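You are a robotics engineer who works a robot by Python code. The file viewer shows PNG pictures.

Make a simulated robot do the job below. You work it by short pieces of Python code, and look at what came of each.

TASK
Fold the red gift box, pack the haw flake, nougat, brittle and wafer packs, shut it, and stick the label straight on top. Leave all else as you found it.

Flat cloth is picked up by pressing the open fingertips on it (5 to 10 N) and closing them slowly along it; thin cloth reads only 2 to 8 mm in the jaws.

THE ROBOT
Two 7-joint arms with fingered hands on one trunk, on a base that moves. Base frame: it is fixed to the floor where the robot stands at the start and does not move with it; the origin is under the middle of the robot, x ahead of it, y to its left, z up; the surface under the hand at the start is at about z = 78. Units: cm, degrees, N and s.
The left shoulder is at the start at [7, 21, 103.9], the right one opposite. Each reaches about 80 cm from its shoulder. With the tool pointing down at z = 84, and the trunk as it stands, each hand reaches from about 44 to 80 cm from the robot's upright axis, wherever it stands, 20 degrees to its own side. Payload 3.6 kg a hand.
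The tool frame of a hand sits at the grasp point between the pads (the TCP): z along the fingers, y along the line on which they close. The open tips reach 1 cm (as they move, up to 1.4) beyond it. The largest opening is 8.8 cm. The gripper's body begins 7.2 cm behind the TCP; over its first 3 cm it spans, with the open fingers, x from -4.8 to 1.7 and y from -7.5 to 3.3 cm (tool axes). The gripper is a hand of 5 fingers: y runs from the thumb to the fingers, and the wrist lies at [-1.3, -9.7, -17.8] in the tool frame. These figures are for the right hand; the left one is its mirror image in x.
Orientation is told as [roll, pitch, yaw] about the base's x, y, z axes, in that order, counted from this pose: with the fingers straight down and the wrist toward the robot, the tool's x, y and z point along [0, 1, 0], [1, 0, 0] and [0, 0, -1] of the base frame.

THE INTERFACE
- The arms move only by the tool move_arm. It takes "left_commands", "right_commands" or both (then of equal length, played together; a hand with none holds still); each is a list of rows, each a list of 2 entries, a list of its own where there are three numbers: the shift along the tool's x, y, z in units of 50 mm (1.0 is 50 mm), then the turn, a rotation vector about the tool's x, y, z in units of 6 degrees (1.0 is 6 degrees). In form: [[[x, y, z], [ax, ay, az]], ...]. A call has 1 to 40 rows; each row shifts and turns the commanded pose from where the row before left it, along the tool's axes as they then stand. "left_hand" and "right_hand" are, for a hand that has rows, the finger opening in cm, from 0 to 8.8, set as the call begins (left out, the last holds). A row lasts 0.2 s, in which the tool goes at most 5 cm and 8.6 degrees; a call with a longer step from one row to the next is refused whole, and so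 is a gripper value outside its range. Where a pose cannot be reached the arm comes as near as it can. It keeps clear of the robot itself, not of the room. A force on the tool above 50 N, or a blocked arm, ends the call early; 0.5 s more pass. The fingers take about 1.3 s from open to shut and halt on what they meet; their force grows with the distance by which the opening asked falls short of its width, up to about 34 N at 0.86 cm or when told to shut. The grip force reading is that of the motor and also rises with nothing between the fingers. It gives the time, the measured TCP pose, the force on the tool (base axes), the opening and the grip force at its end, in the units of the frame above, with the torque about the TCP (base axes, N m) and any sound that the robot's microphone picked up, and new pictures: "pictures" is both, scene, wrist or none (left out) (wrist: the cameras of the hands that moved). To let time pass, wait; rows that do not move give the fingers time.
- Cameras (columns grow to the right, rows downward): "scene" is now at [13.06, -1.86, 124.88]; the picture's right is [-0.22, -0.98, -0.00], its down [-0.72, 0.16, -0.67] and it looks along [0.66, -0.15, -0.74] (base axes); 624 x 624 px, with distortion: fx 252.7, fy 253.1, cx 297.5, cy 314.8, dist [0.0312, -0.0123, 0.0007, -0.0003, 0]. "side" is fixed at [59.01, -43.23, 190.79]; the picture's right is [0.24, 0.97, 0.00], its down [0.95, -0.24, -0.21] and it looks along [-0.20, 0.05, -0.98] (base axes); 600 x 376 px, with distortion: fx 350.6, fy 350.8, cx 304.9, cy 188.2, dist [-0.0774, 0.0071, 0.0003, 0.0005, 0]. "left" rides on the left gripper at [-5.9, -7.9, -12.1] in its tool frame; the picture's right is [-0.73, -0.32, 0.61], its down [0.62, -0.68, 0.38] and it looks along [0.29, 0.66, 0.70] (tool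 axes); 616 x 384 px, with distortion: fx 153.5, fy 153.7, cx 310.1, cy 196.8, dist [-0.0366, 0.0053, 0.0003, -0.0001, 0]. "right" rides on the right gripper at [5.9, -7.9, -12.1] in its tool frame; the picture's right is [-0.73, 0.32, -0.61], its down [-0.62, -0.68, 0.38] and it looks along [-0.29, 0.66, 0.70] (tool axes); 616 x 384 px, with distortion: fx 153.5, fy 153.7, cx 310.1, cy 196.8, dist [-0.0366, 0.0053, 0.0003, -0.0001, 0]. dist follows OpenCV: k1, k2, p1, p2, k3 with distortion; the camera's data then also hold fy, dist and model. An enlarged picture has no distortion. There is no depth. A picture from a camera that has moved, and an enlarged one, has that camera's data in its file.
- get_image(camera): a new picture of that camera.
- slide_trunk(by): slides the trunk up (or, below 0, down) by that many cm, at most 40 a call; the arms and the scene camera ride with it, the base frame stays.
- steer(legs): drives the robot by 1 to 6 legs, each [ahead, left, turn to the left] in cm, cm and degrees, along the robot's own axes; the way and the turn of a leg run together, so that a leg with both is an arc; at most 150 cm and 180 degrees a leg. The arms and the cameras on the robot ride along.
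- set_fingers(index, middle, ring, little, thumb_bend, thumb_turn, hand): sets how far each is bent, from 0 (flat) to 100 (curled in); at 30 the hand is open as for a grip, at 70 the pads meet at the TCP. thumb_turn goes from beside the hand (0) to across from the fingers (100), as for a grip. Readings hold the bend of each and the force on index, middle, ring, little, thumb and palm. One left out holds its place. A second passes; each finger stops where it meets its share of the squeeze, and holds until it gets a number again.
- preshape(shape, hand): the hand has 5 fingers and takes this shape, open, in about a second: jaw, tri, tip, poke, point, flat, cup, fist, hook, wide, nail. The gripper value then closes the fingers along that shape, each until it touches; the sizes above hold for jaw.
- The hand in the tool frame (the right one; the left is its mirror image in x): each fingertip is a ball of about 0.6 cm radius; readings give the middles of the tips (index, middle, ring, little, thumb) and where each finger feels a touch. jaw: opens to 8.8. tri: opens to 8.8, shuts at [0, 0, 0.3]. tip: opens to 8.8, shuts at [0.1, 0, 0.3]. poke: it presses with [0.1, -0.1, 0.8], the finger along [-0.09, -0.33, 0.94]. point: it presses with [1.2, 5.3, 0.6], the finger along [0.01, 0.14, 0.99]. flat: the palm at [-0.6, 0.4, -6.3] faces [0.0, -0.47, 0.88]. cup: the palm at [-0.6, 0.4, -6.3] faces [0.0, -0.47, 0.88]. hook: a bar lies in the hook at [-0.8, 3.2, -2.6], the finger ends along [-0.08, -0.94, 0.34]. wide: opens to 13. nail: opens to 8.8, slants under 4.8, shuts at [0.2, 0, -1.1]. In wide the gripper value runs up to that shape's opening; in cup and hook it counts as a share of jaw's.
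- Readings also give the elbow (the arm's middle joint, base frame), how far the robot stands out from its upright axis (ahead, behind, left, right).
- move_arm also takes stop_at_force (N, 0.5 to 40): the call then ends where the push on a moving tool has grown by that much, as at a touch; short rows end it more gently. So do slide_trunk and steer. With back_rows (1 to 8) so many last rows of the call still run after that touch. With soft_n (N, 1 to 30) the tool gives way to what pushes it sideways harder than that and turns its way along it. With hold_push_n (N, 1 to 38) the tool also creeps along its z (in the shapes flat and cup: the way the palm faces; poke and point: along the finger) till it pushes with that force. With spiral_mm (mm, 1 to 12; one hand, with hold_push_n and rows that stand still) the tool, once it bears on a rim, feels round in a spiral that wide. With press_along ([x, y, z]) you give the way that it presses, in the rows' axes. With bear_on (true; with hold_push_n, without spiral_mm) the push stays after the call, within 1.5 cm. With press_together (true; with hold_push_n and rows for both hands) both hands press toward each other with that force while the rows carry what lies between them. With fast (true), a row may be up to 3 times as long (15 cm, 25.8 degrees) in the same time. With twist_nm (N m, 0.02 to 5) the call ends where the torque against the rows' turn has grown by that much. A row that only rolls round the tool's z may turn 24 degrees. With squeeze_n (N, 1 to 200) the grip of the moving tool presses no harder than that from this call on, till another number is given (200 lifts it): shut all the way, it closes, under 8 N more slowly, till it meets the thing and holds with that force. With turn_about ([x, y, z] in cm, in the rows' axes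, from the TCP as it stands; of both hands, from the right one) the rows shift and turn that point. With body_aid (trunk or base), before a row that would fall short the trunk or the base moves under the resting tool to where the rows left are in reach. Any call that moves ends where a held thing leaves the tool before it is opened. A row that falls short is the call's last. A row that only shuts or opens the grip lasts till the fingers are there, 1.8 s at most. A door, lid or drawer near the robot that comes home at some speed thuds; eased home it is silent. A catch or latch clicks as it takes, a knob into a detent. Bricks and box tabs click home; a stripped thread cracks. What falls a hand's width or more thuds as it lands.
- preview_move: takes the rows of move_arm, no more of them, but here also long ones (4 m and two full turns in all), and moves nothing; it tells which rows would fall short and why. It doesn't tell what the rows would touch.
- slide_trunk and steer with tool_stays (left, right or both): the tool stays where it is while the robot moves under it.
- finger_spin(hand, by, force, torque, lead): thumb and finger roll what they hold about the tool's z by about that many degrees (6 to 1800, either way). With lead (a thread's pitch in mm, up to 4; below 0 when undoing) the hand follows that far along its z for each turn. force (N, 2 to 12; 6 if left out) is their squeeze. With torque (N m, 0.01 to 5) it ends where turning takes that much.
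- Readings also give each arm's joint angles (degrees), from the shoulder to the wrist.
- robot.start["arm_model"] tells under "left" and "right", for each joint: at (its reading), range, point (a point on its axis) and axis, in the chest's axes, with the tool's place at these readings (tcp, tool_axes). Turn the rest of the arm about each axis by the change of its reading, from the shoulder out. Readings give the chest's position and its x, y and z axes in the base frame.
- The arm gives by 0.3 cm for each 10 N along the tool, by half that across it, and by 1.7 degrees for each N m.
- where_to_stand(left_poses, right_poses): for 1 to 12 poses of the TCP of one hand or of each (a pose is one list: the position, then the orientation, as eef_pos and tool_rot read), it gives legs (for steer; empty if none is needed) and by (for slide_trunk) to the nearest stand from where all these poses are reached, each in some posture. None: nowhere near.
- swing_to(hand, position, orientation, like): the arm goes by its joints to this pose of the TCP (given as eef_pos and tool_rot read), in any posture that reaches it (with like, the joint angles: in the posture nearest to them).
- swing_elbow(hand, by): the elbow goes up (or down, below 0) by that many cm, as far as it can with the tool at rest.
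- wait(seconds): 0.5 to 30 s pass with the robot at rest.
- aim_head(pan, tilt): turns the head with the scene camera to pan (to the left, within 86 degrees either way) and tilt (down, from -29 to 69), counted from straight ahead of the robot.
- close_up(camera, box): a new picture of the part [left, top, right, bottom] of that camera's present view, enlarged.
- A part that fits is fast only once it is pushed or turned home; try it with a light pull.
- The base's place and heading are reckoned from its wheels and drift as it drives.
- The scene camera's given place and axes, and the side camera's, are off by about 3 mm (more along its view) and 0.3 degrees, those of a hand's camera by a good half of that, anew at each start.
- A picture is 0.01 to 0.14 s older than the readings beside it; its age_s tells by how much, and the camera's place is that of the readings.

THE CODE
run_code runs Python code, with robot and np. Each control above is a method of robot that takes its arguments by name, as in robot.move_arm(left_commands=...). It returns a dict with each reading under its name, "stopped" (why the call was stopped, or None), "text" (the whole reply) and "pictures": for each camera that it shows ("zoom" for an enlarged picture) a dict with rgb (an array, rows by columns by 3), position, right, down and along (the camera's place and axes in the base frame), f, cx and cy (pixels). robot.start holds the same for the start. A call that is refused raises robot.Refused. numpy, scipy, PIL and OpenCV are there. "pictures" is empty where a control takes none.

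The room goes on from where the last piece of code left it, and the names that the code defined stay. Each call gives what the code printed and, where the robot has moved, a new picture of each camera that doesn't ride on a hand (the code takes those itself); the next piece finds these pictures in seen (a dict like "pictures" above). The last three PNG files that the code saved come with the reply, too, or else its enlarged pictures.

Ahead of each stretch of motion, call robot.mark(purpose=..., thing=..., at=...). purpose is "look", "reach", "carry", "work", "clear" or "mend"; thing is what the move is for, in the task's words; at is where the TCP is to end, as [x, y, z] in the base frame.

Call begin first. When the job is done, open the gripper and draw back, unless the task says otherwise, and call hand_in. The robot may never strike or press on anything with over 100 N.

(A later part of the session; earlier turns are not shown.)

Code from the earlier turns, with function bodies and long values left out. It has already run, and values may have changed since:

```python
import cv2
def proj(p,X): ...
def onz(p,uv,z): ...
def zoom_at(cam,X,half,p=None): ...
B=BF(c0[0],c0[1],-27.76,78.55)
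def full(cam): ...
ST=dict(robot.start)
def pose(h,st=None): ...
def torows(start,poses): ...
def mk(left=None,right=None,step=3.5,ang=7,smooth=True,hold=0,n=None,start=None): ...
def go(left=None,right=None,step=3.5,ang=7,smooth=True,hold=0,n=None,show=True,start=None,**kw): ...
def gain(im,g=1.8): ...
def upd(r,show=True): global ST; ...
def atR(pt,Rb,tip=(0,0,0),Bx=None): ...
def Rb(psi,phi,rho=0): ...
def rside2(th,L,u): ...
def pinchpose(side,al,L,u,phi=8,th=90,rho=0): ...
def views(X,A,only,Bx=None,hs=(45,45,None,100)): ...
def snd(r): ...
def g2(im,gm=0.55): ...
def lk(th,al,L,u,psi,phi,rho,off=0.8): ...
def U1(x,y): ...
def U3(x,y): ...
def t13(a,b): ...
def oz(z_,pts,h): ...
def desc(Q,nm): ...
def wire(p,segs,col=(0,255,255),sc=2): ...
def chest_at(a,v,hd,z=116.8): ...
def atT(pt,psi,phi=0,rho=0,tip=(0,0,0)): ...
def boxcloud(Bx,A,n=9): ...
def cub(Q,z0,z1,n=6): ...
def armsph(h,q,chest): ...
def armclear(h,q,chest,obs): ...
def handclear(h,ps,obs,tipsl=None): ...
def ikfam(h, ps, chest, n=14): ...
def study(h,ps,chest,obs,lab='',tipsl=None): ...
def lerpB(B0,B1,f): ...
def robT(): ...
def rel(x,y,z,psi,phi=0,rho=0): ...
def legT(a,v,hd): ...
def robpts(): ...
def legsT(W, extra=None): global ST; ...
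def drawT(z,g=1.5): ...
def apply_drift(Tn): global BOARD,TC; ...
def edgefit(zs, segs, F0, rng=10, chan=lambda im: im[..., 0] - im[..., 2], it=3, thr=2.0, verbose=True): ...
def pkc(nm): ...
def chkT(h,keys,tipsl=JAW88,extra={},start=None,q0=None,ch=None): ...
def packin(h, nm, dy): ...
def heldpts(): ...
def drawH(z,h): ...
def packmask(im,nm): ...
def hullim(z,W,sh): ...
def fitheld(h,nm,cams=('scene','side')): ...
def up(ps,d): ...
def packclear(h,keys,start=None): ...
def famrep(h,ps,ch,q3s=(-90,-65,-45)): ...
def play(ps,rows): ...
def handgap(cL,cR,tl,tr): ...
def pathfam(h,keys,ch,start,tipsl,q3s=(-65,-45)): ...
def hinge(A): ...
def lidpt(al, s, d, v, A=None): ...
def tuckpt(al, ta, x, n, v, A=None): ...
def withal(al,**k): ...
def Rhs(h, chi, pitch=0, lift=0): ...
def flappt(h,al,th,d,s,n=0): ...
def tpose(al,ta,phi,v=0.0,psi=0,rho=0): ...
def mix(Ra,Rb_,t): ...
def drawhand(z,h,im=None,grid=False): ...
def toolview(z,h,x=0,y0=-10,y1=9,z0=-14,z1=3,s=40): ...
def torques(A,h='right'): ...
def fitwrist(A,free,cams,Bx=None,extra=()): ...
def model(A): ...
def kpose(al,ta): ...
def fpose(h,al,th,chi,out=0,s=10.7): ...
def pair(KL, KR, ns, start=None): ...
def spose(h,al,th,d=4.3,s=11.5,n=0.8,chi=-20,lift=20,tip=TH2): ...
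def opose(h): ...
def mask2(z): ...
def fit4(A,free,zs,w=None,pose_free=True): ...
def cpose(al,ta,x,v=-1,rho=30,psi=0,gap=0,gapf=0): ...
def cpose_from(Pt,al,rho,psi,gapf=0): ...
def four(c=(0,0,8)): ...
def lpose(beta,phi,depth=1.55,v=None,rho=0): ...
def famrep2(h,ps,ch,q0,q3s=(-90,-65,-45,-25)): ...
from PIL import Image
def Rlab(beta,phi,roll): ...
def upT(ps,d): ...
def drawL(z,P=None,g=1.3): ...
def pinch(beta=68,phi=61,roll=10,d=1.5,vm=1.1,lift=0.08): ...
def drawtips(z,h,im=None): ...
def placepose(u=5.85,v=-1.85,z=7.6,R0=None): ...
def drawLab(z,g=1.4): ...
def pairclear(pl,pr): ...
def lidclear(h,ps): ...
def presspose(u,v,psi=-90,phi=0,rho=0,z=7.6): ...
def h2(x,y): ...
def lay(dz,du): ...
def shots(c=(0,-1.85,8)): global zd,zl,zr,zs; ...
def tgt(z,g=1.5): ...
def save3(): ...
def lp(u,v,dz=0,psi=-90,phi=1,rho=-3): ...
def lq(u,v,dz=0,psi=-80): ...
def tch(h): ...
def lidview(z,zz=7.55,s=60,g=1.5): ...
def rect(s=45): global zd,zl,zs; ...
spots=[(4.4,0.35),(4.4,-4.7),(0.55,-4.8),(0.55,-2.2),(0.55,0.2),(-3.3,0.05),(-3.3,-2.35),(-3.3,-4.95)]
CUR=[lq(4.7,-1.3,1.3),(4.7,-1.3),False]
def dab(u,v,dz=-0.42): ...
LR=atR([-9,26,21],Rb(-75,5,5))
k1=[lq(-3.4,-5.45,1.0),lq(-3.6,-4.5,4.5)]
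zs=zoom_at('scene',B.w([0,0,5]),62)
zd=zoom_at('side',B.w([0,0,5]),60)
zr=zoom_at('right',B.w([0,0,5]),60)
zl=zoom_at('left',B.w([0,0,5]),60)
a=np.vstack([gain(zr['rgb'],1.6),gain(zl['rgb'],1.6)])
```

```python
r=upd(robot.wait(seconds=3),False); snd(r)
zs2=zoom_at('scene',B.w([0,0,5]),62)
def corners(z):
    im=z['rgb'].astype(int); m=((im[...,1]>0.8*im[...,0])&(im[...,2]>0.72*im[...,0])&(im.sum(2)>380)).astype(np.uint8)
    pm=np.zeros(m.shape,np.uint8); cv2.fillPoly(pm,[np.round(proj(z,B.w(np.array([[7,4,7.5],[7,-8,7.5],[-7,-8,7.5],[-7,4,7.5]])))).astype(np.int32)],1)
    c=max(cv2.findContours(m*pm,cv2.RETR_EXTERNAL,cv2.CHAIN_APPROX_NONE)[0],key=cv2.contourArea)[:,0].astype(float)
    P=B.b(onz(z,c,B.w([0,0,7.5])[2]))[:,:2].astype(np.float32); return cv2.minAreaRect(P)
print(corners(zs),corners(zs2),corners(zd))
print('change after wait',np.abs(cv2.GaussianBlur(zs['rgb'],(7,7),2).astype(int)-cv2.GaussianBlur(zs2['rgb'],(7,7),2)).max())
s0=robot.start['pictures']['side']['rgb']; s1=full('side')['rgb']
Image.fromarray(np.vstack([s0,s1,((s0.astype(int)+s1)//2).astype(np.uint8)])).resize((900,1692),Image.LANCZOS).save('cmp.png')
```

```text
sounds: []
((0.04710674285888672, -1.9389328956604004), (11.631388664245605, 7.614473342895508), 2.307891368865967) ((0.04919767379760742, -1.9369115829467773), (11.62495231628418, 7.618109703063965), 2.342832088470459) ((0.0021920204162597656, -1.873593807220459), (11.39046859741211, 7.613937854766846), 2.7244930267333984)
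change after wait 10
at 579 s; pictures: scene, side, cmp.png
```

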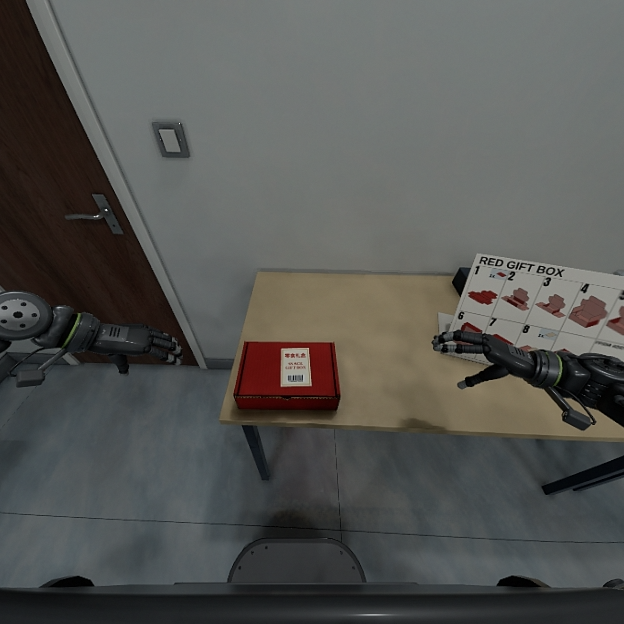

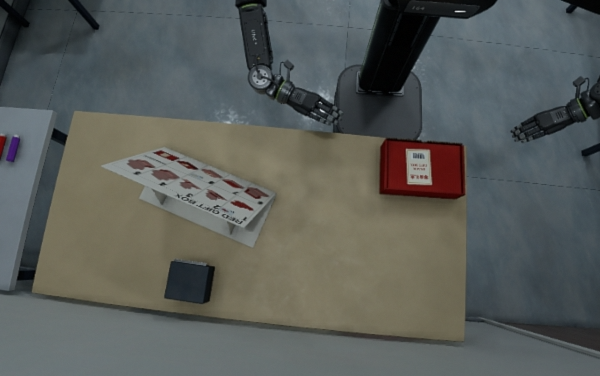

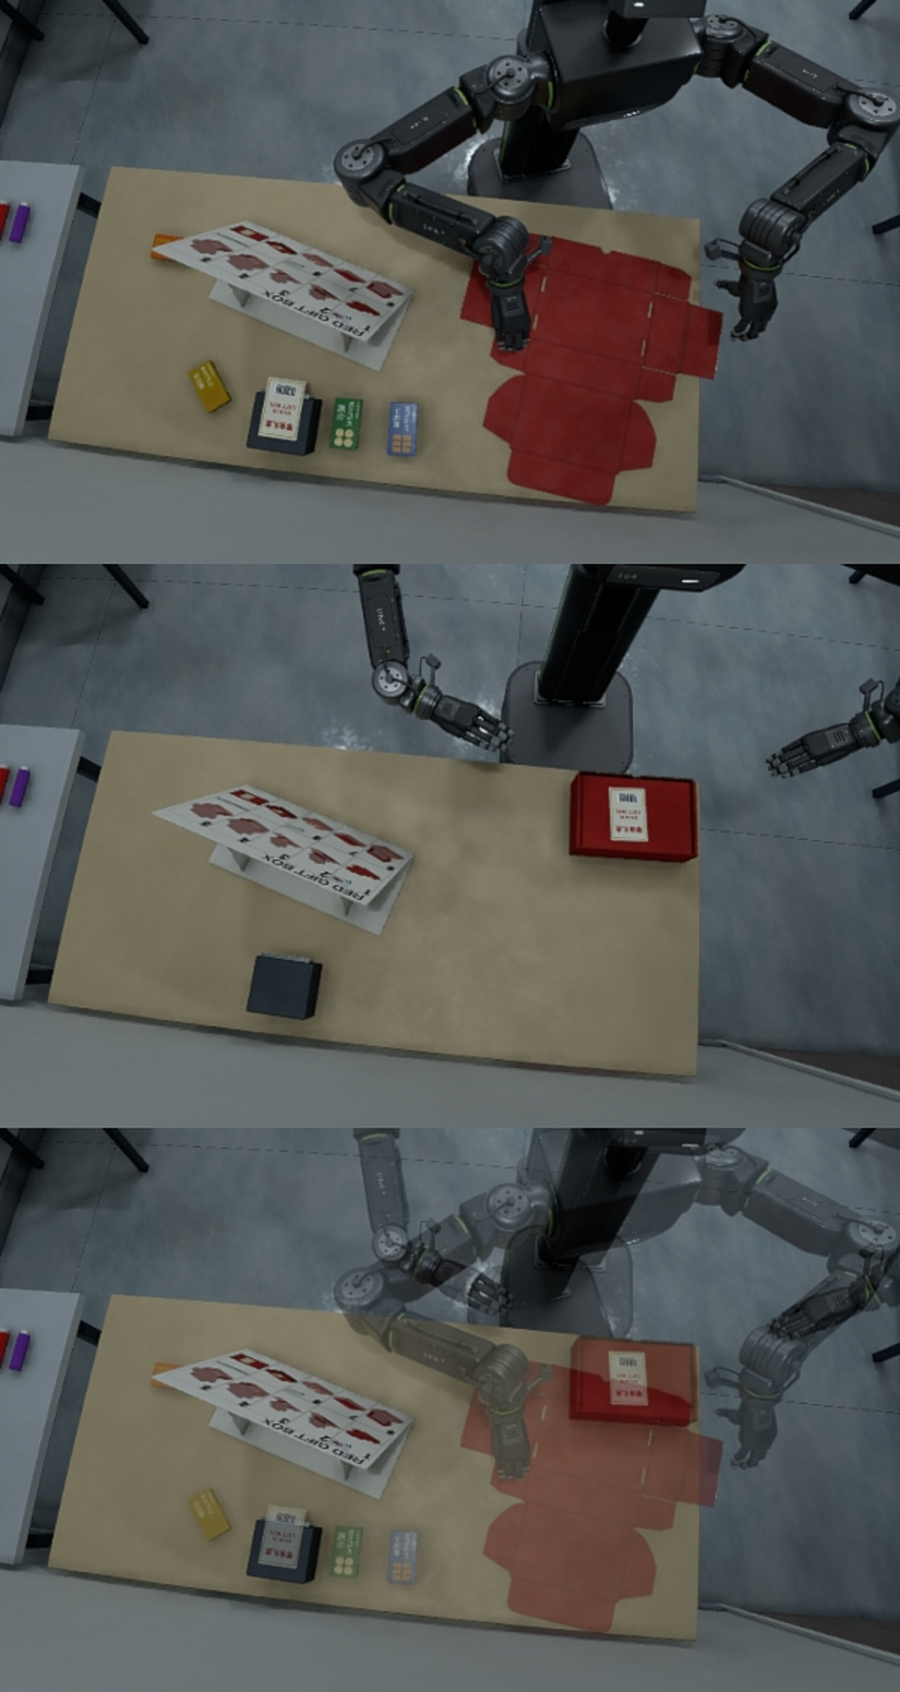

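Request:
hand_in()

```text
Handed in.
```

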